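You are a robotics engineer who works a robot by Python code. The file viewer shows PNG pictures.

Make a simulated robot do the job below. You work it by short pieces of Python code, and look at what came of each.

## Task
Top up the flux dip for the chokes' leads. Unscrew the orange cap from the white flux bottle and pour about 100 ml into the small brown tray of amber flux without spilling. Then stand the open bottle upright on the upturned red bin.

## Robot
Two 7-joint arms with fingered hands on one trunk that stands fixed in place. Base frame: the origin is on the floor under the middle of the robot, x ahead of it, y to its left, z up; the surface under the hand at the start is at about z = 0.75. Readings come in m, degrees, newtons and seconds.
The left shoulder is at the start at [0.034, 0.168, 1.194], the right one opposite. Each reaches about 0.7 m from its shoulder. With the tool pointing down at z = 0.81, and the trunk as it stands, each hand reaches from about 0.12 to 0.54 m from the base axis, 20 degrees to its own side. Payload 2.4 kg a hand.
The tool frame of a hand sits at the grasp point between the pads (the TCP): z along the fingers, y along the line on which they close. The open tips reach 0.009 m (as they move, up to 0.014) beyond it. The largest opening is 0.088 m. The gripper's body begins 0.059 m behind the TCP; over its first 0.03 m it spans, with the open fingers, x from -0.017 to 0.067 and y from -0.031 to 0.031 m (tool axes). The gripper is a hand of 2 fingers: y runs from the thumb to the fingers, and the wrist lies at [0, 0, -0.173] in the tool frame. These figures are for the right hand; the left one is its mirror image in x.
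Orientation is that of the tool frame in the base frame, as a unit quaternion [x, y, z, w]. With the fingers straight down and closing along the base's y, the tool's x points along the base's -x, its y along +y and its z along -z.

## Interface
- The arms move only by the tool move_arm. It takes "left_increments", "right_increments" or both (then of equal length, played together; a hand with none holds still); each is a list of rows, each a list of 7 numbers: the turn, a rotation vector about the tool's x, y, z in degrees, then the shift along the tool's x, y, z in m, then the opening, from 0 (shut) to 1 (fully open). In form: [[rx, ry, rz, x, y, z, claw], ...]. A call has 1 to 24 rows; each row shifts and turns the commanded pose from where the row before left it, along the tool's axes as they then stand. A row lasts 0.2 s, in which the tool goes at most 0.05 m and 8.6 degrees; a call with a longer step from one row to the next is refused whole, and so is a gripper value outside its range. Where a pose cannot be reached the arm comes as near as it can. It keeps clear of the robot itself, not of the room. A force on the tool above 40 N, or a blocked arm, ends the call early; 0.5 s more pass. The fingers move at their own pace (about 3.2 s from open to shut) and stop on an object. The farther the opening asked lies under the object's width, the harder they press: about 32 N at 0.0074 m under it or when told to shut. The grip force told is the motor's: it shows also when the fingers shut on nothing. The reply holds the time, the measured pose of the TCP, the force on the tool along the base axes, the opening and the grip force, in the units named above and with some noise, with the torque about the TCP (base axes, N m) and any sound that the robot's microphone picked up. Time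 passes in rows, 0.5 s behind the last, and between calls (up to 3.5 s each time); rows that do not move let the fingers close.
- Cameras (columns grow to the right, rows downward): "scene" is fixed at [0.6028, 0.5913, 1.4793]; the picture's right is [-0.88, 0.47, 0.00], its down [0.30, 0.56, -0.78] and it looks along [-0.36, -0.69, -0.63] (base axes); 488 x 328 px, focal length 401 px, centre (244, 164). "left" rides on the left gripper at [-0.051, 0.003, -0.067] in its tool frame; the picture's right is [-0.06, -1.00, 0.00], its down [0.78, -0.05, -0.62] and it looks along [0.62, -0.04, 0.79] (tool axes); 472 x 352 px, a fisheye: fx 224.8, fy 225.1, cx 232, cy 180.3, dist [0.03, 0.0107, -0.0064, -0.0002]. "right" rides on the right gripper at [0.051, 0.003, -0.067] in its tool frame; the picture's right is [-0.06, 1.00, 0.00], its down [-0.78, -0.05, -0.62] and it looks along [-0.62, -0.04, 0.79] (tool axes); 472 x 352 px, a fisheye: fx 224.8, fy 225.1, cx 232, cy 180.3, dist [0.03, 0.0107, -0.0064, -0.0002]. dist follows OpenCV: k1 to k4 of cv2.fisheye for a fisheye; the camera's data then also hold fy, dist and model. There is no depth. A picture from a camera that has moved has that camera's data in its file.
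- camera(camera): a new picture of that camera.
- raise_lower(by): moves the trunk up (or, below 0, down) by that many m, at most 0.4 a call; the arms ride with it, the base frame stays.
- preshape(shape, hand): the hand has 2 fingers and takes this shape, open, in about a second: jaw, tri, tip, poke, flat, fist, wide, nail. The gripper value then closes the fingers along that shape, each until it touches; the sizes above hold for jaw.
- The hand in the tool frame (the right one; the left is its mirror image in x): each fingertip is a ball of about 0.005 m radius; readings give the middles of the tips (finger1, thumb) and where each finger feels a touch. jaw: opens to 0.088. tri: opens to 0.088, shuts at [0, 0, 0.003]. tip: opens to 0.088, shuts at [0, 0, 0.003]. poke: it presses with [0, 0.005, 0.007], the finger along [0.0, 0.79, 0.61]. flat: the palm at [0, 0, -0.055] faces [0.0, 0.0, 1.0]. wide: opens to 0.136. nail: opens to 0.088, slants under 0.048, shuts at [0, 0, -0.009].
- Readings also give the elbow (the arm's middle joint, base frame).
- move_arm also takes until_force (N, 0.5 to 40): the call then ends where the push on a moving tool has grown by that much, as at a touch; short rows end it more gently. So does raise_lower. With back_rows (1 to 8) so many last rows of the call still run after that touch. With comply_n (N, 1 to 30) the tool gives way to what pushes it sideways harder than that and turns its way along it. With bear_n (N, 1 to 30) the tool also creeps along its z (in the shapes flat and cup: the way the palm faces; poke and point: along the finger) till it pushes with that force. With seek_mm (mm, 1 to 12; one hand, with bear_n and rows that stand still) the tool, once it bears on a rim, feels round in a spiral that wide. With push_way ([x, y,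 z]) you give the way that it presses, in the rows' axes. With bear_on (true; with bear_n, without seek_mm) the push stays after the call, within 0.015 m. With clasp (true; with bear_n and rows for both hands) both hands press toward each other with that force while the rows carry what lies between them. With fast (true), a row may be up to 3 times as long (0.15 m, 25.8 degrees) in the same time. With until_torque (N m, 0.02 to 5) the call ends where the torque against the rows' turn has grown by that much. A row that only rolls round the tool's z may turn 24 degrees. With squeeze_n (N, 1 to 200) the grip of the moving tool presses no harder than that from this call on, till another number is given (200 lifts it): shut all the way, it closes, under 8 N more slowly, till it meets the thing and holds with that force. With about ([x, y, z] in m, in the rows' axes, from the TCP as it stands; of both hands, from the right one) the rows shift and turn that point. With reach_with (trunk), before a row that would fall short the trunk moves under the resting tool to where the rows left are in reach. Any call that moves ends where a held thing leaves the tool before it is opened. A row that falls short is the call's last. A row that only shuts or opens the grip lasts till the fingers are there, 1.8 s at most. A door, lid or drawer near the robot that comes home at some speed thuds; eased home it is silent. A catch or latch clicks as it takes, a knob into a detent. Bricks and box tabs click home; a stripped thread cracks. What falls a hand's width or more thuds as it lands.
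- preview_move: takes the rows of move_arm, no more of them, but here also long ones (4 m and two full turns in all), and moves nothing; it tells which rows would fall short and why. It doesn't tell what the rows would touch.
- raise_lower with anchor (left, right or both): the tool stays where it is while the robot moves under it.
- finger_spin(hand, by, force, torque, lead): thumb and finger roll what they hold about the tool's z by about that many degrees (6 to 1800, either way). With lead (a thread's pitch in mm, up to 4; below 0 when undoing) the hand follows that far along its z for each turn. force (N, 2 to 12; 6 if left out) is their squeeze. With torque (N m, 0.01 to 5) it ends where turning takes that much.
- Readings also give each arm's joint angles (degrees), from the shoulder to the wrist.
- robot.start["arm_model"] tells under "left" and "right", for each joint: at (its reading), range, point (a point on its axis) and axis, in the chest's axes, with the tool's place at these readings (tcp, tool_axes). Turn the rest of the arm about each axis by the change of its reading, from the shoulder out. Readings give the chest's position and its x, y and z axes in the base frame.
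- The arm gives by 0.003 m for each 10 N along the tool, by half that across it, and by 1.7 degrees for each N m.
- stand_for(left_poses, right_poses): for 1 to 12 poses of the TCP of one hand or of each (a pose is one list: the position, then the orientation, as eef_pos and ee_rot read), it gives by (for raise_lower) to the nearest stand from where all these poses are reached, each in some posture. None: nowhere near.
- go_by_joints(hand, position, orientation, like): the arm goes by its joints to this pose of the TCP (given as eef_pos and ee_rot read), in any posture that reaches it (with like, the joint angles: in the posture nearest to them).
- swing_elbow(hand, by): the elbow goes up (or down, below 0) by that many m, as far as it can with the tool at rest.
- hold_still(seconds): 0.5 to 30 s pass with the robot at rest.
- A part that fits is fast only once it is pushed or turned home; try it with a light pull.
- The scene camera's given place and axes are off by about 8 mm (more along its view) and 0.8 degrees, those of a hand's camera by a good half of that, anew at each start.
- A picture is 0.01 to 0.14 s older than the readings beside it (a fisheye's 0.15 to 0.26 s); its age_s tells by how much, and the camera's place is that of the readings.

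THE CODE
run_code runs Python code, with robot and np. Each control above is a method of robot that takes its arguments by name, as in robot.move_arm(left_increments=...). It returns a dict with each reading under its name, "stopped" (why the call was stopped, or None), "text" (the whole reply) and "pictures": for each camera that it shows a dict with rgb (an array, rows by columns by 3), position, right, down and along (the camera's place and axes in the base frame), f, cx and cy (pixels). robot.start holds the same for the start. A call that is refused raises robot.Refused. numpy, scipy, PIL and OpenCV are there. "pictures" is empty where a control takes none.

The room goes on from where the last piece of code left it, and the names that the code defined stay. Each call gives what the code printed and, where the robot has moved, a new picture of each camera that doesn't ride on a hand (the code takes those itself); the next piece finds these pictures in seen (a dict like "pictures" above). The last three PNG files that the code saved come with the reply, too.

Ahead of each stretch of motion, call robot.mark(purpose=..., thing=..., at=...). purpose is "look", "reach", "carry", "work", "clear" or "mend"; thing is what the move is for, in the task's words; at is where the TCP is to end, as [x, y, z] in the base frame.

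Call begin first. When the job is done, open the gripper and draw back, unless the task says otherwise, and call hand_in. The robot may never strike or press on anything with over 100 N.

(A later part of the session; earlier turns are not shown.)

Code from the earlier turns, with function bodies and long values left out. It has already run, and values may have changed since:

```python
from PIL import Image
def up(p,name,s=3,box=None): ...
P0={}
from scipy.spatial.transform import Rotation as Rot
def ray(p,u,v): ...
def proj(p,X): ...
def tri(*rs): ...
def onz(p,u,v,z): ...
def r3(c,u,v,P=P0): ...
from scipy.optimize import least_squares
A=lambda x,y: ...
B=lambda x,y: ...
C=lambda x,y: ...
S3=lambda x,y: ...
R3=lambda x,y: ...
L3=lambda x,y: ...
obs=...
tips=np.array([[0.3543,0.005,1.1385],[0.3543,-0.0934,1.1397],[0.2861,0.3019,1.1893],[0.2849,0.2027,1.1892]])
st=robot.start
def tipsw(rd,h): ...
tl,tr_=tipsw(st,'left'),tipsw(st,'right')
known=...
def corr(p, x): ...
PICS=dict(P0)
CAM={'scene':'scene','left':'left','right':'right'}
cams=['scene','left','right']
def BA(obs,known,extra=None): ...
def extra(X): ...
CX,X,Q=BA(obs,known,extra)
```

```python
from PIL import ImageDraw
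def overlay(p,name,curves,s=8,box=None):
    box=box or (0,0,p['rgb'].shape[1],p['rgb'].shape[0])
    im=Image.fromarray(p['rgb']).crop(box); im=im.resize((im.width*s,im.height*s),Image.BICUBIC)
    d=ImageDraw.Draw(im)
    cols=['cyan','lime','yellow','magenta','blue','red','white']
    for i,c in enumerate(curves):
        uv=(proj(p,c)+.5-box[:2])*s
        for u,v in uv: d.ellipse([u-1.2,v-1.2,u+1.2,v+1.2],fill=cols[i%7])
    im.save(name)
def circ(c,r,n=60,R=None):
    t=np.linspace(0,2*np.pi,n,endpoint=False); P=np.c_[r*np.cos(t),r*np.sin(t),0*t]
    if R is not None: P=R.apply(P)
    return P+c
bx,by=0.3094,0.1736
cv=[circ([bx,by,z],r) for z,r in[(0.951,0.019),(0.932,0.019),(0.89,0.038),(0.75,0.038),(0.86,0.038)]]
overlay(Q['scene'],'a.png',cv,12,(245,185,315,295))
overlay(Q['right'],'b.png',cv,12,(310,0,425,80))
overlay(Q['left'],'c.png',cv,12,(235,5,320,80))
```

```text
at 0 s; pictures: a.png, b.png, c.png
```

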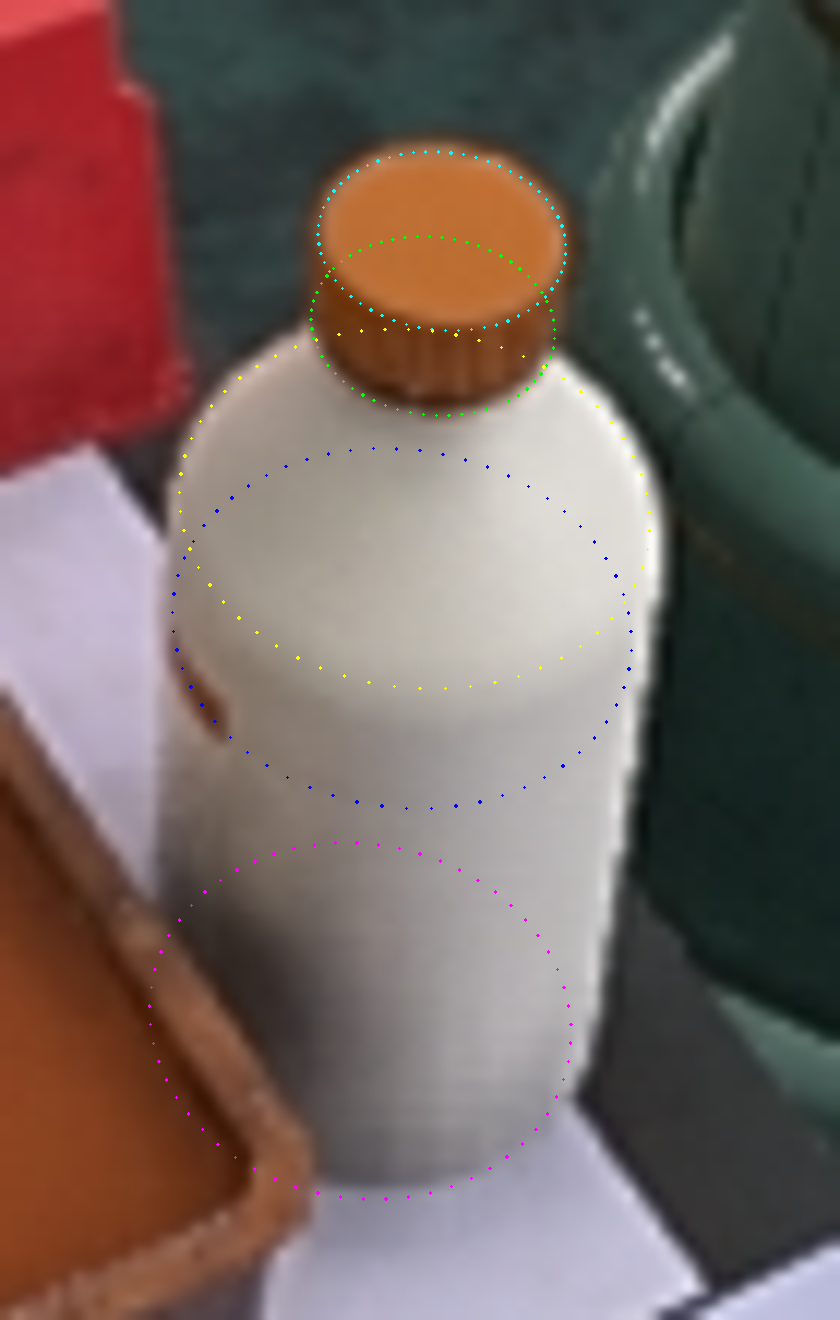

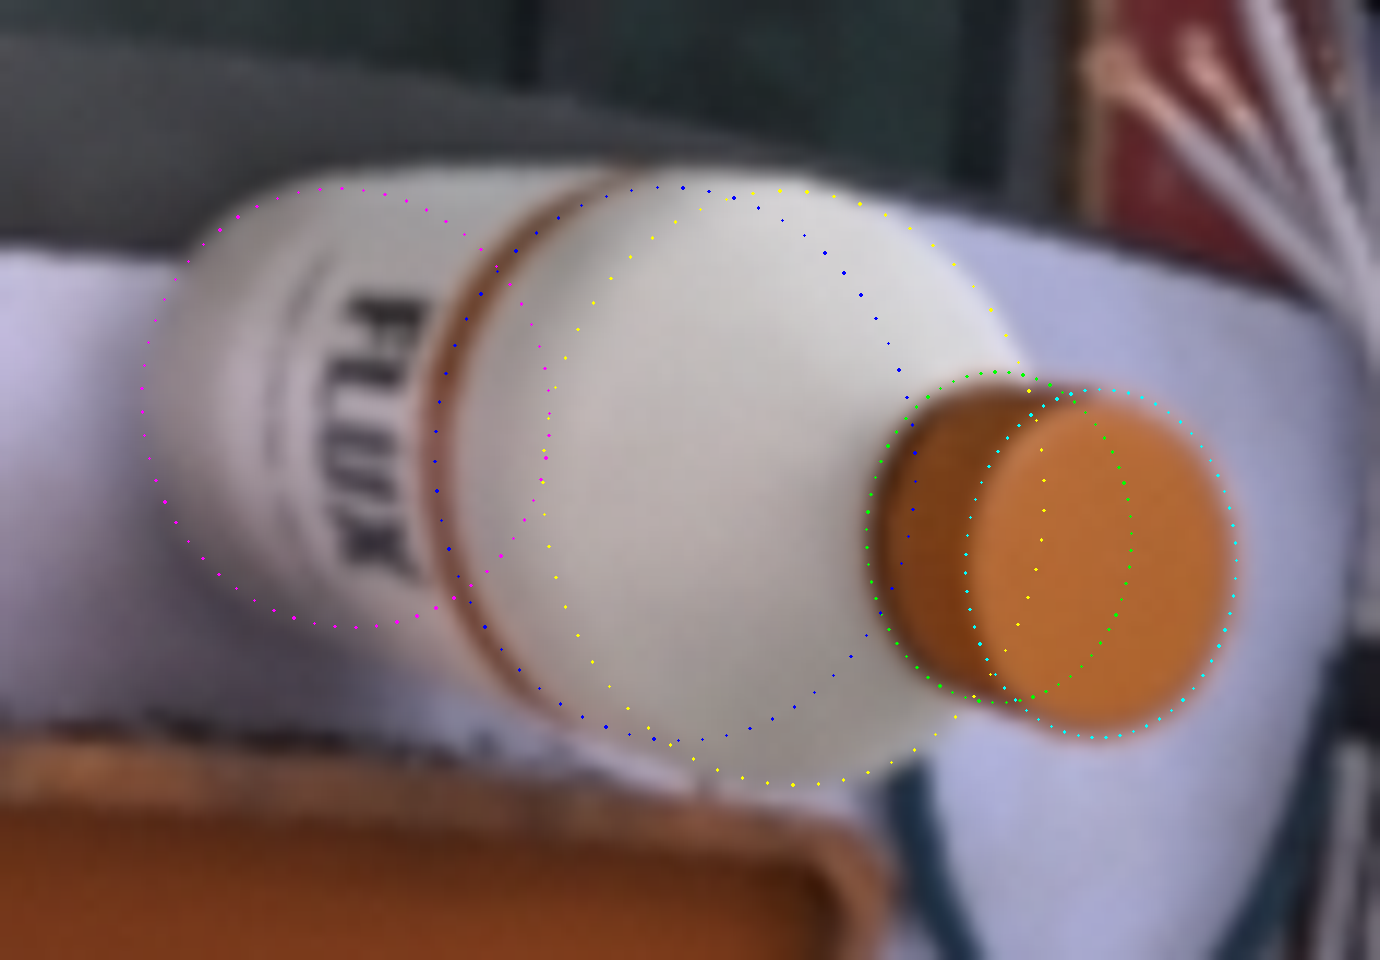

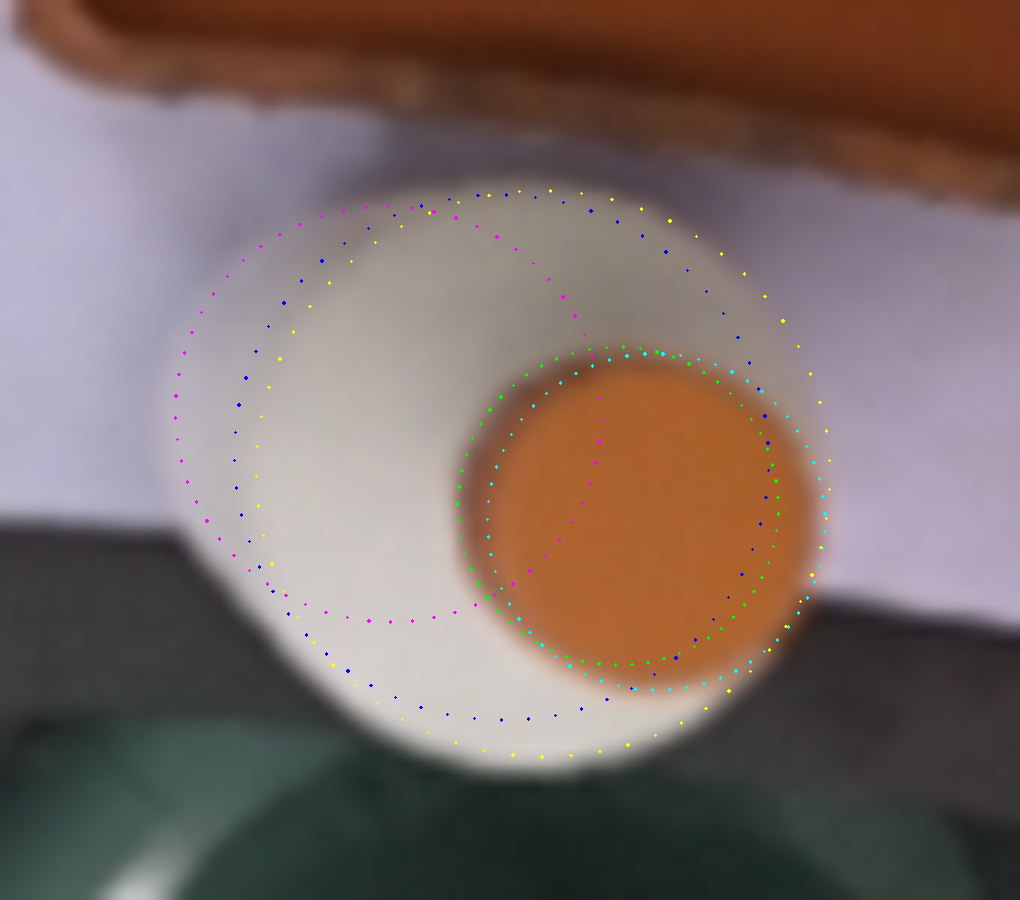

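```python
def T(*o): 
    Xx,e=tri(*[ray(Q[c],u,v) for c,u,v in o]); return Xx,np.round(e,4)
for l,s in [((595,228),(1048,907)),((598,315),(1124,853)),((578,358),(1186,864)),((540,328),(1189,908)),((522,362),(1240,916)),((510,378),(1262,916)),((568,238),(1081,940))]:
    print('lead',*T(L3(*l),S3(*s)))
print('stick top',*T(S3(287,457),R3(378,528)))
print('table edge',onz(Q['left'],700/3,193/3,.75),onz(Q['left'],950/3,218/3,.75))
for n,(u,v) in {'choke1':(1245,415),'choke2':(1305,470),'choke3':(1375,365),'board':(1250,260),'board2':(1200,450)}.items(): print(n,onz(Q['right'],u/3,v/3,.79),onz(Q['right'],u/3,v/3,.76))
# tray inner edge and liquid edge
for n,(x,y) in {'in_nr':(608,402),'in_fr':(203,560),'in_fl':(480,1120),'in_nl':(925,910)}.items(): print(n,onz(Q['scene'],*A(x,y)[1:],.8225))
cur=dict(robot.start)
def pose(h,rd=None):
    rd=rd or cur; return np.array(rd[h+'_eef_pos']),Rot.from_quat(rd[h+'_ee_rot'])
def side(phi,pitch=0,roll=0):
    f=np.radians(phi); z=np.array([np.cos(f),np.sin(f),0]); x=np.array([0,0,-1.]); y=np.cross(z,x)
    return Rot.from_matrix(np.c_[x,y,z])*Rot.from_euler('y',pitch,degrees=True)*Rot.from_euler('z',roll,degrees=True)
def rows_from(p,R,wps):
    rows=[]
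    for q,S,g in wps:
        rows.append(list(np.degrees((R.inv()*S).as_rotvec()))+list(R.inv().apply(np.array(q)-p))+[float(g)]); p,R=np.array(q),S
    return [[float(v) for v in r] for r in rows]
for phi in (0,-20,-35,-50):
    S=side(phi); g=np.array([bx,by,.845]); pre=g-S.apply([0,0,.08])
    r=robot.preview_move(left_increments=rows_from(*pose('left'),[(pre+[0,0,.1],S,1),(pre,S,1),(g,S,1)]))
    print(phi,r['text'])
print(r.keys())
```

```text
lead [0.2239 0.3162 0.7667] [0.0007 0.0007]
lead [0.1605 0.3129 0.7805] [0.0002 0.0002]
lead [0.1174 0.3318 0.7629] [0.0001 0.0001]
lead [0.1447 0.3599 0.77  ] [0.0007 0.0007]
lead [0.1134 0.3776 0.7629] [0. 0.]
lead [0.1033 0.3864 0.7693] [0.0013 0.0013]
lead [0.2121 0.339  0.7515] [0.0001 0.0001]
stick top [ 0.5736 -0.2972  0.8337] [0.0002 0.0002]
table edge [0.2478 0.2413 0.75  ] [0.2496 0.0505 0.75  ]
choke1 [0.5275 0.4169 0.79  ] [0.5434 0.4492 0.76  ]
choke2 [0.5843 0.5309 0.79  ] [0.6043 0.5713 0.76  ]
choke3 [0.468  0.5756 0.79  ] [0.4797 0.6192 0.76  ]
board [0.3941 0.3702 0.79  ] [0.4006 0.3992 0.76  ]
board2 [0.5629 0.3777 0.79  ] [0.5814 0.4072 0.76  ]
in_nr [0.3697 0.0564 0.8225]
in_fr [0.4874 0.058  0.8225]
in_fl [0.4871 0.2357 0.8225]
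in_nl [0.3717 0.2343 0.8225]
0 left hand would fall short: row 1, 2, 3 (row 1: joint 4 at its end (1 is at the shoulder); short by 0.204 m and 69.0 degrees; another posture of the arm reaches the last pose; with reach_with the robot looks for a place from which the rows are in reach)
left fingertips at the last pose, as now bent (base frame): [[0.312, 0.221, 0.845], [0.312, 0.122, 0.845]]
-20 left hand would fall short: row 1, 2, 3 (row 1: joint 4 at its end (1 is at the shoulder); short by 0.193 m and 69.0 degrees; another posture of the arm reaches the last pose; with reach_with the robot looks for a place from which the rows are in reach)
left fingertips at the last pose, as now bent (base frame): [[0.328, 0.218, 0.845], [0.294, 0.125, 0.845]]
-35 left hand would fall short: row 1, 2, 3 (row 1: joint 4 at its end (1 is at the shoulder); short by 0.18 m and 67.0 degrees; another posture of the arm reaches the last pose; with reach_with the robot looks for a place from which the rows are in reach)
left fingertips at the last pose, as now bent (base frame): [[0.339, 0.211, 0.845], [0.283, 0.13, 0.845]]
-50 left hand would fall short: row 1, 2, 3 (row 1: joint 4 at its end (1 is at the shoulder); short by 0.16 m and 65.0 degrees; another posture of the arm reaches the last pose; with reach_with the robot looks for a place from which the rows are in reach)
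left fingertips at the last pose, as now bent (base frame): [[0.348, 0.202, 0.845], [0.272, 0.138, 0.845]]
dict_keys(['stopped', 'text', 'left hand would fall short', 'left fingertips at the last pose, as now bent (base frame)', 'pictures'])
at 0 s; pictures: scene
```

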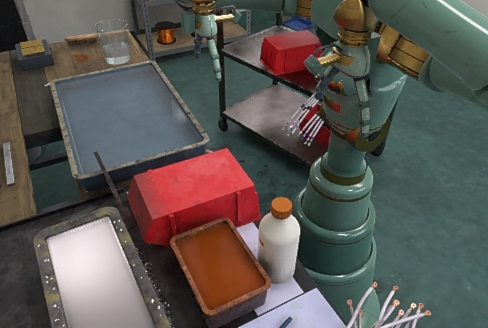

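```python
AM=robot.start['arm_model']
def chest(rd=None):
    rd=rd or cur; return np.array(rd['chest position']),np.array(rd['chest axes']).T
def rodr(a,t):
    K=np.array([[0,-a[2],a[1]],[a[2],0,-a[0]],[-a[1],a[0],0]]); return np.eye(3)+np.sin(t)*K+(1-np.cos(t))*K@K
def fk(h,q,ch=None):
    m=AM[h]; cp,cR=ch or chest(); R=cR.copy(); t=cp.copy(); pts=[]
    for i in range(7):
        a=np.array(m['axis'][i]); a/=np.linalg.norm(a); p=np.array(m['point'][i])
        pts.append(R@p+t)
        Ri=rodr(a,np.radians(q[i]-m['at'][i])); t=t+R@(p-Ri@p); R=R@Ri
    return R@np.array(m['tcp'])+t,Rot.from_matrix(R@np.array(m['tool_axes']).T),np.array(pts)
for h in('left','right'):
    p,R,pts=fk(h,cur[h+'_joint angles']); print(p,R.as_quat(),pts[3])
def ik(h,p,R,q0,ch=None,wc=0.02,w0=0.02,qref=None):
    rg=np.array(AM[h]['range']); mid=rg.mean(1); hw=(rg[:,1]-rg[:,0])/2; q0=np.clip(np.array(q0,float),rg[:,0]+.01,rg[:,1]-.01)
    def f(q):
        P,S,pts=fk(h,q,ch)
        return np.r_[(P-p)*20,(S*R.inv()).as_rotvec()*3,wc*((q-mid)/hw)**3,w0*np.radians(q-q0)]
    s=least_squares(f,q0,bounds=(rg[:,0],rg[:,1]),x_scale=50,max_nfev=80)
    P,S,pts=fk(h,s.x,ch)
    return s.x,np.linalg.norm(P-p),np.degrees((S*R.inv()).magnitude()),pts[3]
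np.set_printoptions(precision=3,suppress=True,linewidth=160)
for phi in (0,-20,-35,-50):
    q0=[-20,30,0,100,0,0,0]
    print(phi,'grasp',*ik('left',np.array([bx,by,.845]),side(phi),q0))
    print(phi,'pre',*ik('left',np.array([bx,by,.86])-side(phi).apply([0,0,.06]),side(phi),q0))
    print(phi,'pour',*ik('left',np.array([.43,.28,.88]),side(phi,0,85),q0), side(phi,0,85).apply([-1,0,0]))
    print(phi,'place',*ik('left',np.array([.39,-.05,.955]),side(phi),q0))
```

```text
[0.2827 0.2515 1.1936] [0.0004 1.     0.0003 0.0013] [0.1325 0.415  1.2488]
[ 0.3518 -0.0452  1.1442] [ 0.0006  1.     -0.0004  0.0016] [ 0.2882 -0.262   1.2079]
0 grasp [-28.845  13.55  -10.629 104.038  42.666  24.254  55.802] 3.22969433382489e-06 0.0034165278173083308 [-0.083  0.226  0.956]
0 pre [-41.232  16.51  -11.536 112.039  42.171  30.197  55.562] 4.778647684314923e-06 0.002832702345511175 [-0.129  0.239  0.989]
0 pour [-7.662 20.915  1.985 91.976 13.088  8.27  12.966] 1.7068972591045154e-06 0.0011257303203490152 [0.014 0.265 0.941] [ 0.    -0.996  0.087]
0 place [-13.678 -23.    -28.319 101.604  77.254  21.34  -16.275] 1.8065997131408615e-05 0.019046925725724972 [-0.013  0.05   0.954]
-20 grasp [-23.522  36.768 -22.069 101.332  38.103  28.594  75.503] 5.729938906358342e-06 0.006338107395693166 [-0.043  0.321  0.983]
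-20 pre [-37.671  41.921 -17.17  108.359  38.538  35.149  75.069] 6.134240440707676e-06 0.0050639194548379035 [-0.081  0.342  1.02 ]
-20 pour [ -2.016  43.477 -16.346  82.613  10.965  25.053  34.435] 6.365072817270478e-06 0.005049047928179376 [0.042 0.348 0.991] [-0.341 -0.936  0.087]
-20 place [-14.04  -19.038 -20.194 109.334  22.974 -11.566  44.146] 8.42471842295061e-06 0.00828499099237327 [-0.016  0.071  0.945]
-35 grasp [-14.176  49.577 -33.862  96.298  28.94   35.473  92.926] 7.931782131156431e-06 0.008621705401732264 [0.    0.364 1.009]
-35 pre [-28.978  56.742 -26.188 101.582  31.029  42.841  91.585] 6.834421136814799e-06 0.00698855587747395 [-0.029  0.387  1.047]
-35 pour [  7.844  48.99  -26.447  70.734  -1.639  42.112  51.474] 1.107157360994552e-05 0.007948509738672779 [0.074 0.364 1.01 ] [-0.571 -0.816  0.087]
-35 place [ -5.664  -2.762 -23.598 110.431  39.646 -18.87   45.759] 3.8392471550852e-06 0.0032379399436044576 [0.018 0.144 0.924]
-50 grasp [ -2.375  55.379 -44.628  88.966  14.533  44.458 111.128] 1.02299172086254e-05 0.010591232558247813 [0.037 0.379 1.023]
-50 pre [-15.22   63.084 -36.161  91.796  16.628  52.034 110.332] 9.391862588905096e-06 0.009473236786880728 [0.012 0.402 1.057]
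-50 pour [ 20.356  46.782 -32.145  53.313 -15.223  63.588  62.132] 2.020452653992416e-05 0.012563100610633114 [0.114 0.355 1.014] [-0.763 -0.64   0.087]
-50 place [  2.906   8.916 -26.216 107.374  68.328 -25.123  32.303] 4.389625320768627e-06 0.0063974361649808435 [0.058 0.198 0.925]
at 0 s; pictures: none, as the robot has not moved
```

```python
q0=np.array(cur['left_joint angles'])
PHI=-30
Sg=side(PHI); G=np.array([bx,by,.845]); pre=G-Sg.apply([0,0,.09])+[0,0,.02]
q1,*_=ik('left',pre,Sg,[-20,50,-30,100,30,30,80]); print(q1,_,pre)
path=[]
for t in np.linspace(0,1,21):
    q=q0+(q1-q0)*t; p,R,pts=fk('left',q); path.append((p,R,1))
    print(round(t,2),p,R.apply([0,0,1]),R.apply([-1,0,0]),pts[3])
r=robot.preview_move(left_increments=rows_from(*pose('left'),path[1:]+[(G,Sg,1)])); print(r['text'])
```

```text
[-36.659  59.531 -26.269 105.27   41.728  48.092  80.212] [np.float64(5.368686226826135e-06), np.float64(0.0013537623153030644), array([-0.042,  0.395,  1.065])] [0.231 0.219 0.865]
0.0 [0.283 0.252 1.194] [ 0.003  0.001 -1.   ] [ 1.    -0.001  0.003] [0.132 0.415 1.249]
0.05 [0.278 0.232 1.172] [-0.125 -0.112 -0.986] [ 0.99   0.055 -0.132] [0.141 0.414 1.237]
0.1 [0.272 0.213 1.155] [-0.253 -0.223 -0.941] [ 0.953  0.107 -0.282] [0.148 0.413 1.224]
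0.15 [0.263 0.194 1.14 ] [-0.375 -0.331 -0.866] [ 0.884  0.153 -0.441] [0.153 0.412 1.209]
0.2 [0.255 0.177 1.13 ] [-0.482 -0.433 -0.762] [ 0.778  0.188 -0.6  ] [0.156 0.411 1.194]
0.25 [0.248 0.162 1.122] [-0.568 -0.528 -0.631] [ 0.632  0.211 -0.745] [0.157 0.41  1.178]
0.3 [0.242 0.148 1.117] [-0.626 -0.614 -0.48 ] [ 0.449  0.219 -0.866] [0.156 0.409 1.162]
0.35 [0.239 0.136 1.114] [-0.652 -0.69  -0.315] [ 0.235  0.212 -0.949] [0.152 0.407 1.146]
0.4 [0.238 0.127 1.112] [-0.642 -0.753 -0.145] [ 0.     0.189 -0.982] [0.147 0.406 1.13 ]
0.45 [0.24  0.121 1.109] [-0.595 -0.803  0.023] [-0.242  0.152 -0.958] [0.139 0.405 1.115]
0.5 [0.246 0.117 1.105] [-0.513 -0.839  0.18 ] [-0.476  0.104 -0.874] [0.129 0.404 1.1  ]
0.55 [0.253 0.116 1.098] [-0.399 -0.861  0.316] [-0.682  0.048 -0.729] [0.117 0.403 1.087]
0.6 [0.262 0.118 1.087] [-0.257 -0.868  0.425] [-0.846 -0.01  -0.532] [0.104 0.402 1.076]
0.65 [0.271 0.122 1.072] [-0.095 -0.861  0.5  ] [-0.953 -0.066 -0.295] [0.088 0.401 1.066]
0.7 [0.279 0.13  1.053] [ 0.078 -0.84   0.537] [-0.993 -0.113 -0.033] [0.071 0.4   1.058]
0.75 [0.284 0.14  1.029] [ 0.254 -0.806  0.535] [-0.961 -0.148  0.233] [0.053 0.399 1.053]
0.8 [0.286 0.152 1.   ] [ 0.423 -0.761  0.492] [-0.859 -0.165  0.484] [0.035 0.398 1.05 ]
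0.85 [0.282 0.166 0.969] [ 0.576 -0.706  0.412] [-0.696 -0.16   0.7  ] [0.015 0.397 1.05 ]
0.9 [0.273 0.182 0.935] [ 0.705 -0.643  0.299] [-0.486 -0.132  0.864] [-0.004  0.397  1.052]
0.95 [0.256 0.2   0.9  ] [ 0.804 -0.573  0.159] [-0.246 -0.078  0.966] [-0.023  0.396  1.057]
1.0 [0.231 0.219 0.865] [ 0.866 -0.5    0.   ] [-0.  0.  1.] [-0.042  0.395  1.065]
every row is in reach
left fingertips at the last pose, as now bent (base frame): [[0.336, 0.213, 0.845], [0.286, 0.128, 0.845]]
at 0 s; pictures: scene
```

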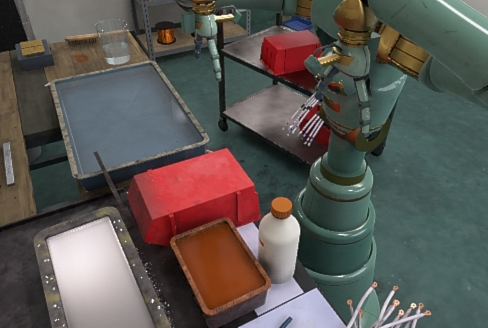

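```python
def slerp(R0,R1,t): return R0*Rot.from_rotvec((R0.inv()*R1).as_rotvec()*t)
def bez(P,t):
    P=[np.array(p,float) for p in P]
    while len(P)>1: P=[a+(b-a)*t for a,b in zip(P,P[1:])]
    return P[0]
def handpts(h,w=0.079):
    s=-1 if h=='left' else 1; P=[]
    for y in(-1,1):
        for t in np.linspace(0,1,5):
            for x in(-.012,.012): P.append([x,y*(.03+(w-.03)*min(1,t*1.5)),-.06+.069*t]); P.append([x,y*(.015+(w-.027)*min(1,t*1.5)),-.06+.069*t])
    for x in(-.02,.07):
        for y in(-.031,0,.031):
            for z in(-.059,-.09,-.13): P.append([s*x,y,z])
    return np.array(P)
def bottle_clear(P):
    r=np.hypot(P[:,0]-bx,P[:,1]-by); 
    d1=np.hypot(np.maximum(r-.04,0),np.maximum(P[:,2]-.91,0)); d2=np.hypot(np.maximum(r-.02,0),np.maximum(P[:,2]-.951,0))
    return min(d1.min(),d2.min())
def simpath(h,path,q=None,show=True,w=.079):
    q=np.array(cur[h+'_joint angles']) if q is None else q
    for p,R,g in path:
        q,e,a,el=ik(h,p,R,q,wc=.01,w0=.05)
        if show: print(p,q.round(0),round(e,4),round(a,1),'el',el,'clr',round(bottle_clear(R.apply(handpts(h,w))+p),3))
    return q
p0,R0=pose('left')
pre=G-Sg.apply([0,0,.085])+[0,0,.005]
ctrl=[p0,[.31,.33,1.03],[.19,.31,.87],pre]
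N=20
path=[(bez(ctrl,t),slerp(R0,Sg,t**1.3),1) for t in np.linspace(0,1,N+1)[1:]]
simpath('left',path)
rows=rows_from(p0,R0,path); print(np.abs(np.array(rows)).max(0))
r=robot.preview_move(left_increments=rows_from(p0,R0,path+[(G,Sg,1)])); print(r['text'])
```

```text
[0.288 0.264 1.168] [117.  75. -83. 121. -69. 111. -41.] 0.0 0.0 el [0.118 0.423 1.235] clr 0.209
[0.289 0.273 1.144] [115.  80. -84. 124. -73. 106. -44.] 0.0 0.0 el [0.1   0.43  1.223] clr 0.186
[0.288 0.281 1.12 ] [112.  86. -86. 128. -78. 100. -48.] 0.0 0.0 el [0.079 0.435 1.212] clr 0.163
[0.285 0.288 1.096] [110.  91. -88. 131. -83.  94. -52.] 0.0 0.0 el [0.056 0.439 1.201] clr 0.142
[0.282 0.293 1.073] [107.  96. -91. 135. -88.  86. -55.] 0.0 0.0 el [0.032 0.44  1.193] clr 0.122
[0.277 0.297 1.051] [105. 102. -95. 138. -93.  78. -58.] 0.0 0.0 el [0.007 0.438 1.186] clr 0.104
[0.271 0.299 1.029] [102. 107. -99. 140. -98.  69. -62.] 0.0 0.0 el [-0.017  0.435  1.181] clr 0.088
[0.265 0.3   1.008] [ 100.  111. -105.  141. -104.   60.  -65.] 0.0 0.0 el [-0.039  0.429  1.178] clr 0.074
[0.259 0.3   0.987] [  99.  115. -111.  142. -110.   50.  -68.] 0.0 0.0 el [-0.058  0.423  1.175] clr 0.064
[0.253 0.299 0.968] [  98.  118. -118.  142. -117.   40.  -71.] 0.0 0.0 el [-0.072  0.417  1.173] clr 0.059
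[0.246 0.296 0.95 ] [  98.  121. -126.  140. -123.   30.  -73.] 0.0 0.0 el [-0.084  0.412  1.168] clr 0.06
[0.241 0.292 0.932] [  99.  123. -135.  138. -128.   21.  -76.] 0.0 0.0 el [-0.092  0.406  1.16 ] clr 0.056
[0.235 0.287 0.917] [ 102.  124. -143.  135. -131.   12.  -79.] 0.0 0.0 el [-0.098  0.402  1.151] clr 0.054
[0.231 0.28  0.902] [  91.  113. -146.  130.  -82.  -13. -129.] 0.0002 0.2 el [-0.057  0.423  1.175] clr 0.055
[0.228 0.272 0.889] [  80.  100. -147.  126.  -92.  -33. -119.] 0.0 0.0 el [-0.005  0.436  1.18 ] clr 0.058
[0.226 0.263 0.878] [  71.   90. -147.  121.  -94.  -49. -118.] 0.0 0.0 el [0.039 0.438 1.167] clr 0.061
[0.225 0.253 0.868] [  63.   81. -146.  116.  -95.  -62. -118.] 0.0 0.0 el [0.072 0.432 1.146] clr 0.062
[0.227 0.242 0.86 ] [  57.   74. -143.  111.  -96.  -72. -118.] 0.0 0.0 el [0.094 0.423 1.122] clr 0.063
[0.23  0.23  0.854] [  51.   68. -140.  106.  -97.  -79. -119.] 0.0 0.0 el [0.107 0.412 1.1  ] clr 0.062
[0.236 0.216 0.85 ] [  47.   63. -137.  101.  -99.  -84. -120.] 0.0 0.0 el [0.117 0.4   1.08 ] clr 0.061
[1.523 5.659 1.523 0.016 0.011 0.024 1.   ]
left hand would fall short: row 14, 15, 16, 17, 18, 19, 20, 21 (row 14: joint 3 at its end (1 is at the shoulder); short by 0.007 m and 2.0 degrees; another posture of the arm reaches the last pose; with reach_with the robot looks for a place from which the rows are in reach)
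left fingertips at the last pose, as now bent (base frame): [[0.336, 0.214, 0.846], [0.287, 0.128, 0.846]]
at 0 s; pictures: scene
```

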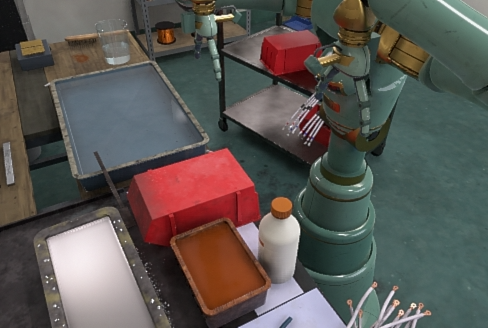

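```python
def margin(h,q):
    rg=np.array(AM[h]['range']); return np.minimum(q-rg[:,0],rg[:,1]-q).min()
def seq(flip,qs,phip=-15):
    F=Rot.from_euler('z',flip,degrees=True)
    keys=[(G,side(-30)),(np.array([.36,.26,.93]),side(phip,0,20)),(np.array([.45,.28,.90]),side(phip,0,60)),(np.array([.45,.28,.89]),side(phip,0,85)),(np.array([.45,.28,.90]),side(phip,0,105)),(np.array([.43,.2,.97]),side(-25,0,0)),(np.array([.39,-.05,.955]),side(-50))]
    q=np.array(qs,float); last=None
    for p,R in keys:
        if last:
            for t in(.25,.5,.75): q,*_=ik('left',last[0]+(p-last[0])*t,slerp(last[1],R,t)*F,q,wc=.03,w0=.02)
        q,e,a,el=ik('left',p,R*F,q,wc=.03,w0=.02); last=(p,R)
        print('  ',q.round(0),round(e,4),round(a,1),el,round(margin('left',q)))
def cost(q1):
    q0=np.array(cur['left_joint angles']); F=[fk('left',q0+(q1-q0)*t) for t in np.linspace(0,1,41)]
    return sum(np.linalg.norm(a[0]-b[0]) for a,b in zip(F,F[1:])),sum(np.degrees((a[1].inv()*b[1]).magnitude()) for a,b in zip(F,F[1:])),min(bottle_clear(f[1].apply(handpts('left',.055))+f[0]) for f in F)
for flip,qs in[(0,[-17,45,-30,98,32,33,87]),(0,[-17,45,-30,98,-148,-33,-93]),(180,[-17,45,-30,98,32,33,-93]),(180,[-17,45,-30,98,-148,-33,87])]:
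    q1=ik('left',pre,Sg*Rot.from_euler('z',flip,degrees=True),qs)[0]
    print(flip,q1.round(0),cost(q1)); seq(flip,qs)
```

```text
0 [-33.  56. -27. 101.  38.  47.  83.] (np.float64(0.4735084053563082), np.float64(282.1490484038676), np.float64(0.002296045817740143))
   [-17.  47. -32.  98.  35.  34.  85.] 0.0 0.0 [-0.011  0.356  1.003] 46
   [-27.  46.  -3. 112.  50.  16.  59.] 0.0 0.0 [-0.036  0.362  1.017] 32
   [  1.  45. -19.  87.  32.  18.  41.] 0.0 0.0 [0.052 0.352 0.995] 57
   [  1.  42. -17.  84.  21.  19.  24.] 0.0 0.0 [0.051 0.342 0.986] 60
   [ -1.  41. -13.  87.  13.  16.  11.] 0.0 0.0 [0.046 0.339 0.984] 57
   [ -2.  49. -18. 110.  65.   5.  69.] 0.0 0.0 [0.044 0.368 1.01 ] 34
   [ 12.  22. -41. 107.  53. -10.  59.] 0.0 0.0 [0.094 0.252 0.943] 37
0 [ -30.   59.  -34.  101. -136.  -50. -101.] (np.float64(0.5620197422992831), np.float64(106.93942567080501), np.float64(0.0))
   [ -11.   52.  -42.   98. -132.  -38. -104.] 0.0 0.0 [0.009 0.37  1.014] 32
   [ -10.   71.  -37.  112.  -94.  -42. -142.] 0.0 0.0 [0.031 0.417 1.086] 30
   [   6.   52.  -31.   87. -124.  -24. -156.] 0.0 0.0 [0.065 0.371 1.017] 16
   [   2.   45.  -22.   84. -146.  -21. -166.] 0.0 0.0 [0.056 0.352 0.995] 6
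   [  -1.   41.  -14.   87. -163.  -16. -172.] 0.0 0.0 [0.047 0.342 0.985] 0
   [  -1.   51.  -20.  110. -108.   -6. -117.] 0.0 0.0 [0.046 0.372 1.015] 34
   [  11.   21.  -40.  107. -124.   11. -124.] 0.0 0.0 [0.091 0.249 0.941] 37
180 [-34.  55. -26. 101.  36.  47. -96.] (np.float64(0.4746190759121064), np.float64(211.31437214638552), np.float64(0.0))
   [-18.  46. -30.  98.  32.  33. -93.] 0.0 0.0 [-0.015  0.352  1.   ] 46
   [-27.  40.   2. 112.  24.  12. -98.] 0.0 0.0 [-0.045  0.342  1.001] 32
   [  -2.   35.   -6.   87.  -12.   16. -104.] 0.0 0.0 [0.042 0.322 0.97 ] 57
   [  -2.   27.    3.   84.  -41.   22. -108.] 0.0 0.0 [0.042 0.29  0.951] 50
   [  -1.   21.   10.   87.  -61.   26. -113.] 0.0 0.0 [0.042 0.268 0.942] 44
   [ -4.  45. -13. 110. -11.   2. -38.] 0.0 0.0 [0.037 0.355 0.997] 34
   [ 20.  28. -53. 107. -15.  -6. -45.] 0.0 0.0 [0.12  0.278 0.961] 37
180 [ -29.   60.  -35.  101. -136.  -51.   78.] (np.float64(0.5611903439466313), np.float64(165.3758286285144), np.float64(0.0))
   [ -10.   53.  -43.   98. -131.  -39.   75.] 0.0 0.0 [0.012 0.371 1.015] 33
   [ -3.  73. -46. 112. -91. -45.  37.] 0.0 0.0 [0.042 0.42  1.094] 32
   [  20.   60.  -56.   87. -103.  -35.   14.] 0.0 0.0 [0.093 0.391 1.051] 57
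   [  25.   60.  -64.   84. -101.  -39.  -10.] 0.0 0.0 [0.103 0.39  1.053] 60
   [ 27.  62. -67.  87. -98. -39. -32.] 0.0 0.0 [0.104 0.395 1.062] 57
   [ 26.  68. -61. 110. -85. -29.  55.] 0.0 0.0 [0.095 0.409 1.084] 34
   [ 36.  35. -73. 107. -66. -18.  18.] 0.0 0.0 [0.167 0.303 0.999] 37
at 0 s; pictures: none, as the robot has not moved
```

```python
def rest(F,phip=-15):
    keys=[(G,side(-30)),(G+[0,0,.09],side(-30)),(np.array([.45,.28,.90]),side(phip,0,60)),(np.array([.45,.28,.90]),side(phip,0,105)),(np.array([.45,.28,.90]),side(phip,0,60)),(np.array([.43,.2,.97]),side(-25,0,0)),(np.array([.39,-.05,.955]),side(-50))]
    return [(p,R*F,1) for p,R in keys]
F180=Rot.from_euler('z',180,degrees=True); I=Rot.identity()
print(np.degrees((R0.inv()*Sg*F180).as_rotvec()))
for ctrl in ([p0,[.31,.33,1.03],[.19,.31,.87],pre],[p0,[.32,.30,1.0],[.22,.33,.87],pre],[p0,[.34,.32,1.0],[.26,.33,.85],pre]):
  for pw in (1,1.5,2):
    for nm,F in(('D',F180),('B',I)):
        path=[(bez(ctrl,t),slerp(R0,Sg*F,t**pw),1) for t in np.linspace(0,1,15)[1:]]
        r=robot.preview_move(left_increments=rows_from(p0,R0,path+rest(F))); print(ctrl[1:3],pw,nm,r['text'].split('\n')[0][:200])
q1=ik('left',pre,Sg,[-17,45,-30,98,32,33,87])[0]
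path=[fk('left',q0+(q1-q0)*t)[:2]+(1,) for t in np.linspace(0,1,17)[1:]]
r=robot.preview_move(left_increments=rows_from(p0,R0,path+rest(I))); print('A',r['text'].split('\n')[0][:200])
```

```text
[ 110.331   29.681 -110.331]
[[0.31, 0.33, 1.03], [0.19, 0.31, 0.87]] 1 D left hand would fall short: row 18, 19 (row 18: joint 3, 7 at its end (1 is at the shoulder); short by 0.001 m and 35.0 degrees; another posture of the arm reaches the last pose; with reach_with the r
[[0.31, 0.33, 1.03], [0.19, 0.31, 0.87]] 1 B left hand would fall short: row 18, 19 (row 18: joint 3, 7 at its end (1 is at the shoulder); short by 0.001 m and 35.0 degrees; another posture of the arm reaches the last pose; with reach_with the r
[[0.31, 0.33, 1.03], [0.19, 0.31, 0.87]] 1.5 D left hand would fall short: row 18, 19 (row 18: joint 3, 7 at its end (1 is at the shoulder); short by 0.001 m and 35.0 degrees; another posture of the arm reaches the last pose; with reach_with the r
[[0.31, 0.33, 1.03], [0.19, 0.31, 0.87]] 1.5 B left hand would fall short: row 10, 11, 12, 13, 14, 15, 16, 17, 18, 19, 20, 21 (row 10: joint 3, 5 at its end (1 is at the shoulder); short by 0.008 m and 3.0 degrees; another posture of the arm reach
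[[0.31, 0.33, 1.03], [0.19, 0.31, 0.87]] 2 D left hand would fall short: row 18, 19 (row 18: joint 3, 7 at its end (1 is at the shoulder); short by 0.001 m and 35.0 degrees; another posture of the arm reaches the last pose; with reach_with the r
[[0.31, 0.33, 1.03], [0.19, 0.31, 0.87]] 2 B left hand would fall short: row 11, 12, 13, 14, 15, 16, 17, 18, 19, 20, 21 (row 11: joint 3, 5 at its end (1 is at the shoulder); short by 0.021 m and 9.0 degrees; another posture of the arm reaches t
[[0.32, 0.3, 1.0], [0.22, 0.33, 0.87]] 1 D left hand would fall short: row 18, 19 (row 18: joint 3, 7 at its end (1 is at the shoulder); short by 0.001 m and 35.0 degrees; another posture of the arm reaches the last pose; with reach_with the r
[[0.32, 0.3, 1.0], [0.22, 0.33, 0.87]] 1 B left hand would fall short: row 18, 19 (row 18: joint 3, 7 at its end (1 is at the shoulder); short by 0.001 m and 35.0 degrees; another posture of the arm reaches the last pose; with reach_with the r
[[0.32, 0.3, 1.0], [0.22, 0.33, 0.87]] 1.5 D left hand would fall short: row 18, 19 (row 18: joint 3, 7 at its end (1 is at the shoulder); short by 0.001 m and 35.0 degrees; another posture of the arm reaches the last pose; with reach_with the r
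[[0.32, 0.3, 1.0], [0.22, 0.33, 0.87]] 1.5 B left hand would fall short: row 10, 11, 12, 13, 14, 15, 16, 17, 18, 19, 20, 21 (row 10: joint 3, 5 at its end (1 is at the shoulder); short by 0.011 m and 4.0 degrees; another posture of the arm reach
[[0.32, 0.3, 1.0], [0.22, 0.33, 0.87]] 2 D left hand would fall short: row 18, 19 (row 18: joint 3, 7 at its end (1 is at the shoulder); short by 0.001 m and 35.0 degrees; another posture of the arm reaches the last pose; with reach_with the r
[[0.32, 0.3, 1.0], [0.22, 0.33, 0.87]] 2 B left hand would fall short: row 11, 12, 13, 14, 15, 16, 17, 18, 19, 20, 21 (row 11: joint 3, 5 at its end (1 is at the shoulder); short by 0.021 m and 10.0 degrees; another posture of the arm reaches 
[[0.34, 0.32, 1.0], [0.26, 0.33, 0.85]] 1 D left hand would fall short: row 18, 19 (row 18: joint 3, 7 at its end (1 is at the shoulder); short by 0.001 m and 35.0 degrees; another posture of the arm reaches the last pose; with reach_with the r
[[0.34, 0.32, 1.0], [0.26, 0.33, 0.85]] 1 B left hand would fall short: row 9, 10, 11, 12, 13, 14, 15, 16, 17, 18, 19, 20, 21 (row 9: joint 3, 5 at its end (1 is at the shoulder); short by 0.011 m and 3.0 degrees; another posture of the arm rea
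[[0.34, 0.32, 1.0], [0.26, 0.33, 0.85]] 1.5 D left hand would fall short: row 18, 19 (row 18: joint 3, 7 at its end (1 is at the shoulder); short by 0.001 m and 35.0 degrees; another posture of the arm reaches the last pose; with reach_with the r
[[0.34, 0.32, 1.0], [0.26, 0.33, 0.85]] 1.5 B left hand would fall short: row 10, 11, 12, 13, 14, 15, 16, 17, 18, 19, 20, 21 (row 10: joint 3, 5 at its end (1 is at the shoulder); short by 0.017 m and 6.0 degrees; another posture of the arm reach
[[0.34, 0.32, 1.0], [0.26, 0.33, 0.85]] 2 D left hand would fall short: row 18, 19 (row 18: joint 3, 7 at its end (1 is at the shoulder); short by 0.001 m and 35.0 degrees; another posture of the arm reaches the last pose; with reach_with the r
[[0.34, 0.32, 1.0], [0.26, 0.33, 0.85]] 2 B left hand would fall short: row 10, 11, 12, 13, 14, 15, 16, 17, 18, 19, 20, 21 (row 10: joint 3, 5 at its end (1 is at the shoulder); short by 0.006 m and 2.0 degrees; another posture of the arm reach
A every row is in reach
at 0 s; pictures: scene
```

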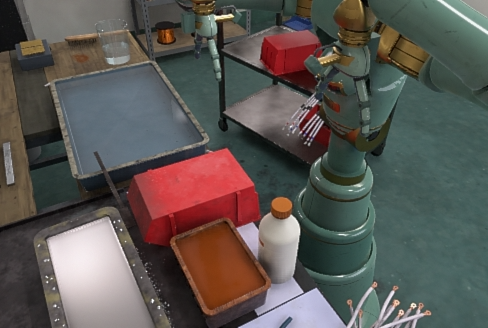

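```python
from scipy.optimize import minimize
# joint-space Bezier with two free control points: short tool path, clear of the bottle
pre=G-Sg.apply([0,0,.085])+[0,0,.005]
q1=ik('left',pre,Sg,[-17,45,-30,98,32,33,87])[0]
HP=handpts('left',.079); rg=np.array(AM['left']['range'])
ts=np.linspace(0,1,21)
def jpath(x,ts=ts): return [bez([q0,q0+(q1-q0)/3+x[:7],q0+(q1-q0)*2/3+x[7:],q1],t) for t in ts]
def resj(x):
    qs=jpath(x); Fs=[fk('left',q) for q in qs]; r=[]
    for a,b in zip(Fs,Fs[1:]): r+=list((a[0]-b[0])*12)+list((a[1].inv()*b[1]).as_rotvec())
    for a,b in zip(qs,qs[1:]): r+=list(np.radians(a-b)*.5)
    for q,f in zip(qs,Fs):
        r.append(40*max(0,.055-bottle_clear(f[1].apply(HP)+f[0])))
        r+=list(.1*np.maximum(0,rg[:,0]-q)+.1*np.maximum(0,q-rg[:,1]))
    return np.array(r)
s=least_squares(resj,np.zeros(14),x_scale=20,max_nfev=30)
xj=s.x
for q in jpath(xj):
    p,R,pts=fk('left',q); print(q.round(0),p,R.apply([0,0,1]),round(bottle_clear(R.apply(HP)+p),3))
Fs=[fk('left',q) for q in jpath(xj)]
print(sum(np.linalg.norm(a[0]-b[0]) for a,b in zip(Fs,Fs[1:])),sum(np.degrees((a[1].inv()*b[1]).magnitude()) for a,b in zip(Fs,Fs[1:])))
path=[fk('left',q)[:2]+(1,) for q in jpath(xj,np.linspace(0,1,17)[1:])]
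r=robot.preview_move(left_increments=rows_from(p0,R0,path+rest(I))); print('A',r['text'].split('\n')[0][:300])
# right hand over the cap
pr0,Rr0=pose('right')
def down(yaw): return Rot.from_euler('z',yaw,degrees=True)*Rot.from_quat([0,1,0,0])
q=np.array(cur['right_joint angles'])
for t in np.linspace(0,1,9):
    q,e,a,el=ik('right',pr0+(np.array([bx,by,.943])-pr0)*t,down(-150*t),q,wc=.01,w0=.05); print(q.round(0),round(e,4),round(a,1),el)
for y0 in(-120,-140,-150,-160,-170,-179):
    cp=np.array([bx,by,.943])
    w=[(cp+[0,0,.1],down(y0),1),(cp,down(y0),1)]+[(cp,down(y0+d),1) for d in (100,200,280,290,300,310,320,330,340,350)]
    print(y0,robot.preview_move(right_increments=rows_from(pr0,Rr0,w))['text'].split('\n')[0][:200])
```

```text
[120.  71. -81. 118. -64. 115. -36.] [0.283 0.252 1.194] [ 0.003  0.001 -1.   ] 0.234
[115.  71. -81. 116. -59. 115. -28.] [0.276 0.247 1.177] [-0.155 -0.083 -0.984] 0.219
[109.  72. -81. 113. -53. 115. -20.] [0.269 0.242 1.16 ] [-0.317 -0.169 -0.933] 0.201
[103.  72. -81. 110. -47. 115. -12.] [0.26  0.239 1.144] [-0.472 -0.255 -0.844] 0.181
[ 96.  72. -81. 108. -41. 115.  -5.] [0.252 0.236 1.13 ] [-0.607 -0.34  -0.719] 0.158
[ 88.  72. -80. 105. -36. 115.   3.] [0.244 0.233 1.116] [-0.711 -0.422 -0.562] 0.135
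[ 80.  72. -79. 102. -30. 115.  10.] [0.237 0.231 1.103] [-0.777 -0.499 -0.384] 0.112
[ 71.  72. -77. 100. -24. 115.  17.] [0.231 0.229 1.09 ] [-0.798 -0.57  -0.194] 0.091
[ 62.  72. -76.  97. -18. 114.  23.] [0.226 0.228 1.078] [-0.773 -0.634 -0.006] 0.073
[ 53.  72. -73.  95. -12. 113.  30.] [0.222 0.227 1.064] [-0.705 -0.689  0.17 ] 0.062
[ 43.  71. -71.  93.  -7. 112.  36.] [0.219 0.225 1.05 ] [-0.596 -0.734  0.324] 0.054
[ 34.  71. -68.  92.  -1. 110.  42.] [0.218 0.224 1.035] [-0.456 -0.769  0.449] 0.055
[ 25.  70. -65.  91.   4. 107.  47.] [0.217 0.223 1.018] [-0.291 -0.791  0.537] 0.059
[ 16.  69. -62.  90.   9. 103.  53.] [0.217 0.221 1.   ] [-0.11  -0.801  0.588] 0.061
[  7.  68. -58.  90.  14.  99.  58.] [0.217 0.22  0.98 ] [ 0.077 -0.797  0.599] 0.067
[ -1.  67. -54.  90.  19.  93.  63.] [0.219 0.219 0.959] [ 0.263 -0.777  0.572] 0.069
[ -9.  65. -49.  91.  23.  87.  67.] [0.221 0.218 0.937] [ 0.437 -0.742  0.508] 0.071
[-16.  63. -44.  93.  27.  79.  72.] [0.224 0.218 0.914] [ 0.592 -0.692  0.412] 0.059
[-23.  61. -39.  95.  31.  70.  76.] [0.227 0.217 0.891] [ 0.719 -0.631  0.291] 0.056
[-29.  59. -33.  98.  34.  59.  80.] [0.231 0.217 0.869] [ 0.812 -0.565  0.15 ] 0.059
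[-33.  56. -27. 101.  38.  47.  83.] [0.236 0.216 0.85 ] [ 0.866 -0.5    0.   ] 0.061
0.3621012626922219 274.0852992403776
A every row is in reach
[  94.   25.  -65.  104.   97. -114.  -10.] 0.0 0.0 [ 0.288 -0.262  1.211]
[  93.   22.  -69.  104.   95. -110.   12.] 0.0 0.0 [ 0.294 -0.245  1.203]
[  91.   18.  -73.  104.   92. -107.   34.] 0.0 0.0 [ 0.299 -0.226  1.194]
[  90.   13.  -76.  102.   89. -103.   55.] 0.0 0.0 [ 0.303 -0.204  1.184]
[  87.    8.  -79.   99.   86. -101.   75.] 0.0 0.0 [ 0.304 -0.181  1.172]
[ 85.   3. -82.  95.  82. -98.  95.] 0.0 0.0 [ 0.303 -0.156  1.159]
[ 82.  -2. -84.  90.  79. -96. 114.] 0.0 0.0 [ 0.298 -0.13   1.144]
[ 79.  -8. -86.  83.  75. -94. 132.] 0.0 0.0 [ 0.29  -0.103  1.13 ]
[ 75. -14. -87.  75.  71. -92. 149.] 0.0 0.0 [ 0.277 -0.075  1.116]
-120 right hand would fall short: row 1, 2, 3, 4, 5, 6, 7, 8, 9, 10, 11, 12 (row 1: the arm would meet the other arm; short by 0.008 m and 4.0 degrees; another posture of the arm reaches the last pose; wit
-140 right hand would fall short: row 1, 2, 3, 4, 5, 6, 7, 8, 9, 10, 11, 12 (row 1: the arm would meet the other arm; short by 0.006 m and 4.0 degrees; another posture of the arm reaches the last pose; wit
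-150 right hand would fall short: row 1, 2, 3, 4, 5, 6, 7, 8, 9, 10, 11, 12 (row 1: the arm would meet the other arm; short by 0.007 m and 4.0 degrees; another posture of the arm reaches the last pose; wit
-160 right hand would fall short: row 1, 2, 3, 4, 5, 6, 7, 8, 9, 10, 11, 12 (row 1: the arm would meet the other arm; short by 0.008 m and 5.0 degrees; another posture of the arm reaches the last pose; wit
-170 right hand would fall short: row 1, 2, 3, 4, 5, 6, 7, 8, 9, 10, 11, 12 (row 1: the arm would meet the other arm; short by 0.008 m and 5.0 degrees; another posture of the arm reaches the last pose; wit
-179 right hand would fall short: row 1, 2, 3, 4, 5, 6, 7, 8, 9, 10, 11, 12 (row 1: the arm would meet the other arm; short by 0.008 m and 6.0 degrees; another posture of the arm reaches the last pose; wit
at 0 s; pictures: scene
```

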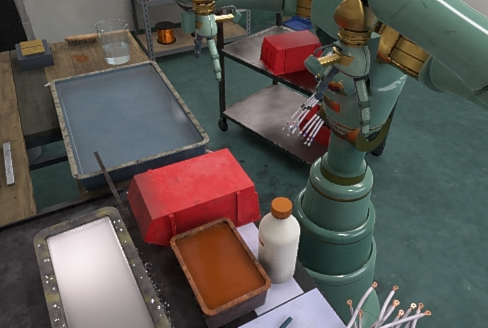

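```python
pp=np.array([.45,.28,.90])
pathA=[fk('left',q)[:2]+(1,) for q in jpath(xj,np.linspace(0,1,11)[1:])]
pathD=[(bez([p0,[.31,.33,1.03],[.19,.31,.87],pre],t),slerp(R0,Sg*F180,t),1) for t in np.linspace(0,1,11)[1:]]
pathB=[(bez([p0,[.31,.33,1.03],[.19,.31,.87],pre],t),slerp(R0,Sg,t),1) for t in np.linspace(0,1,11)[1:]]
for nm,pa,F in(('A',pathA,I),('D',pathD,F180),('B',pathB,I)):
    for sg in(1,-1):
        w=pa+[(G,Sg*F,1),(pp,side(-15)*F,1)]+[(pp,side(-15,0,sg*a)*F,1) for a in range(20,260,20)]
        print(nm,sg,robot.preview_move(left_increments=rows_from(p0,R0,w))['text'].split('\n')[0][:200])
```

```text
A 1 every row is in reach
A -1 left hand would fall short: row 18, 19, 20, 21, 22, 23, 24 (row 18: joint 7 at its end (1 is at the shoulder); short by 0.002 m and 17.0 degrees; another posture of the arm reaches the last pose; with
D 1 left hand would fall short: row 16, 17, 18, 19, 20, 21, 22, 23, 24 (row 16: joint 3, 7 at its end (1 is at the shoulder); short by 0.0 m and 10.0 degrees; another posture of the arm reaches the last p
D -1 every row is in reach
B 1 left hand would fall short: row 16, 17, 18, 19, 20, 21, 22, 23, 24 (row 16: joint 3, 7 at its end (1 is at the shoulder); short by 0.001 m and 10.0 degrees; another posture of the arm reaches the last
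B -1 every row is in reach
at 0 s; pictures: scene
```

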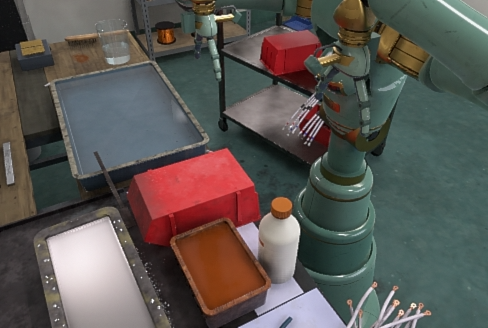

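```python
def resample(fn,N,M=400):
    tt=np.linspace(0,1,M); Ps=[fn(t) for t in tt]
    d=np.r_[0,np.cumsum([max(np.linalg.norm(a[0]-b[0])/.05,np.degrees((a[1].inv()*b[1]).magnitude())/8.6) for a,b in zip(Ps,Ps[1:])])]
    return [fn(t) for t in np.interp(np.linspace(0,d[-1],N+1)[1:],d,tt)],d[-1]
e0=p0-fk('left',q0)[0]
def fl(t):
    p,R,_=fk('left',jpath(xj,[t])[0]); return p+e0*(1-t),R,1
YAW0=-165
def fr(t):
    return bez([pr0,[.35,.02,1.12],[.32,.17,1.09],[bx,by,1.0]],t),down(YAW0*t),1-.3*t
LP,n=resample(fl,34); print(n)
RP=[fr(t) for t in np.linspace(0,1,35)[1:]]
from scipy.spatial.distance import cdist
print([round(cdist(a[1].apply(handpts('left'))+a[0],b[1].apply(handpts('right',.055))+b[0]).min(),2).item() for a,b in zip(LP,RP)])
idx=list(range(2,34,3))+[33]
cp=np.array([bx,by,.943])
Lw=[LP[i] for i in idx]+[(G,Sg,1)]*10
Rw=[RP[i] for i in idx]+[(cp,down(YAW0),.7)]+[(cp,down(YAW0+d),.4) for d in (100,200,280,300,310,320,330,340,350)]
print(robot.preview_move(left_increments=rows_from(p0,R0,Lw),right_increments=rows_from(pr0,Rr0,Rw))['text'])
```

```text
31.874554843597615
[0.16, 0.16, 0.15, 0.13, 0.12, 0.12, 0.11, 0.11, 0.11, 0.11, 0.12, 0.12, 0.13, 0.13, 0.12, 0.12, 0.12, 0.12, 0.12, 0.12, 0.11, 0.1, 0.09, 0.08, 0.08, 0.08, 0.08, 0.08, 0.08, 0.09, 0.1, 0.12, 0.13, 0.12]
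right hand would fall short: row 22 (row 22: joint 7 at its end (1 is at the shoulder); short by 0.001 m and 11.0 degrees; another posture of the arm reaches the last pose; with reach_with the robot looks for a place from which the rows are in reach)
left fingertips at the last pose, as now bent (base frame): [[0.336, 0.213, 0.846], [0.286, 0.128, 0.846]]
right fingertips at the last pose, as now bent (base frame): [[0.313, 0.124, 0.94], [0.305, 0.222, 0.941]]
at 0 s; pictures: scene
```

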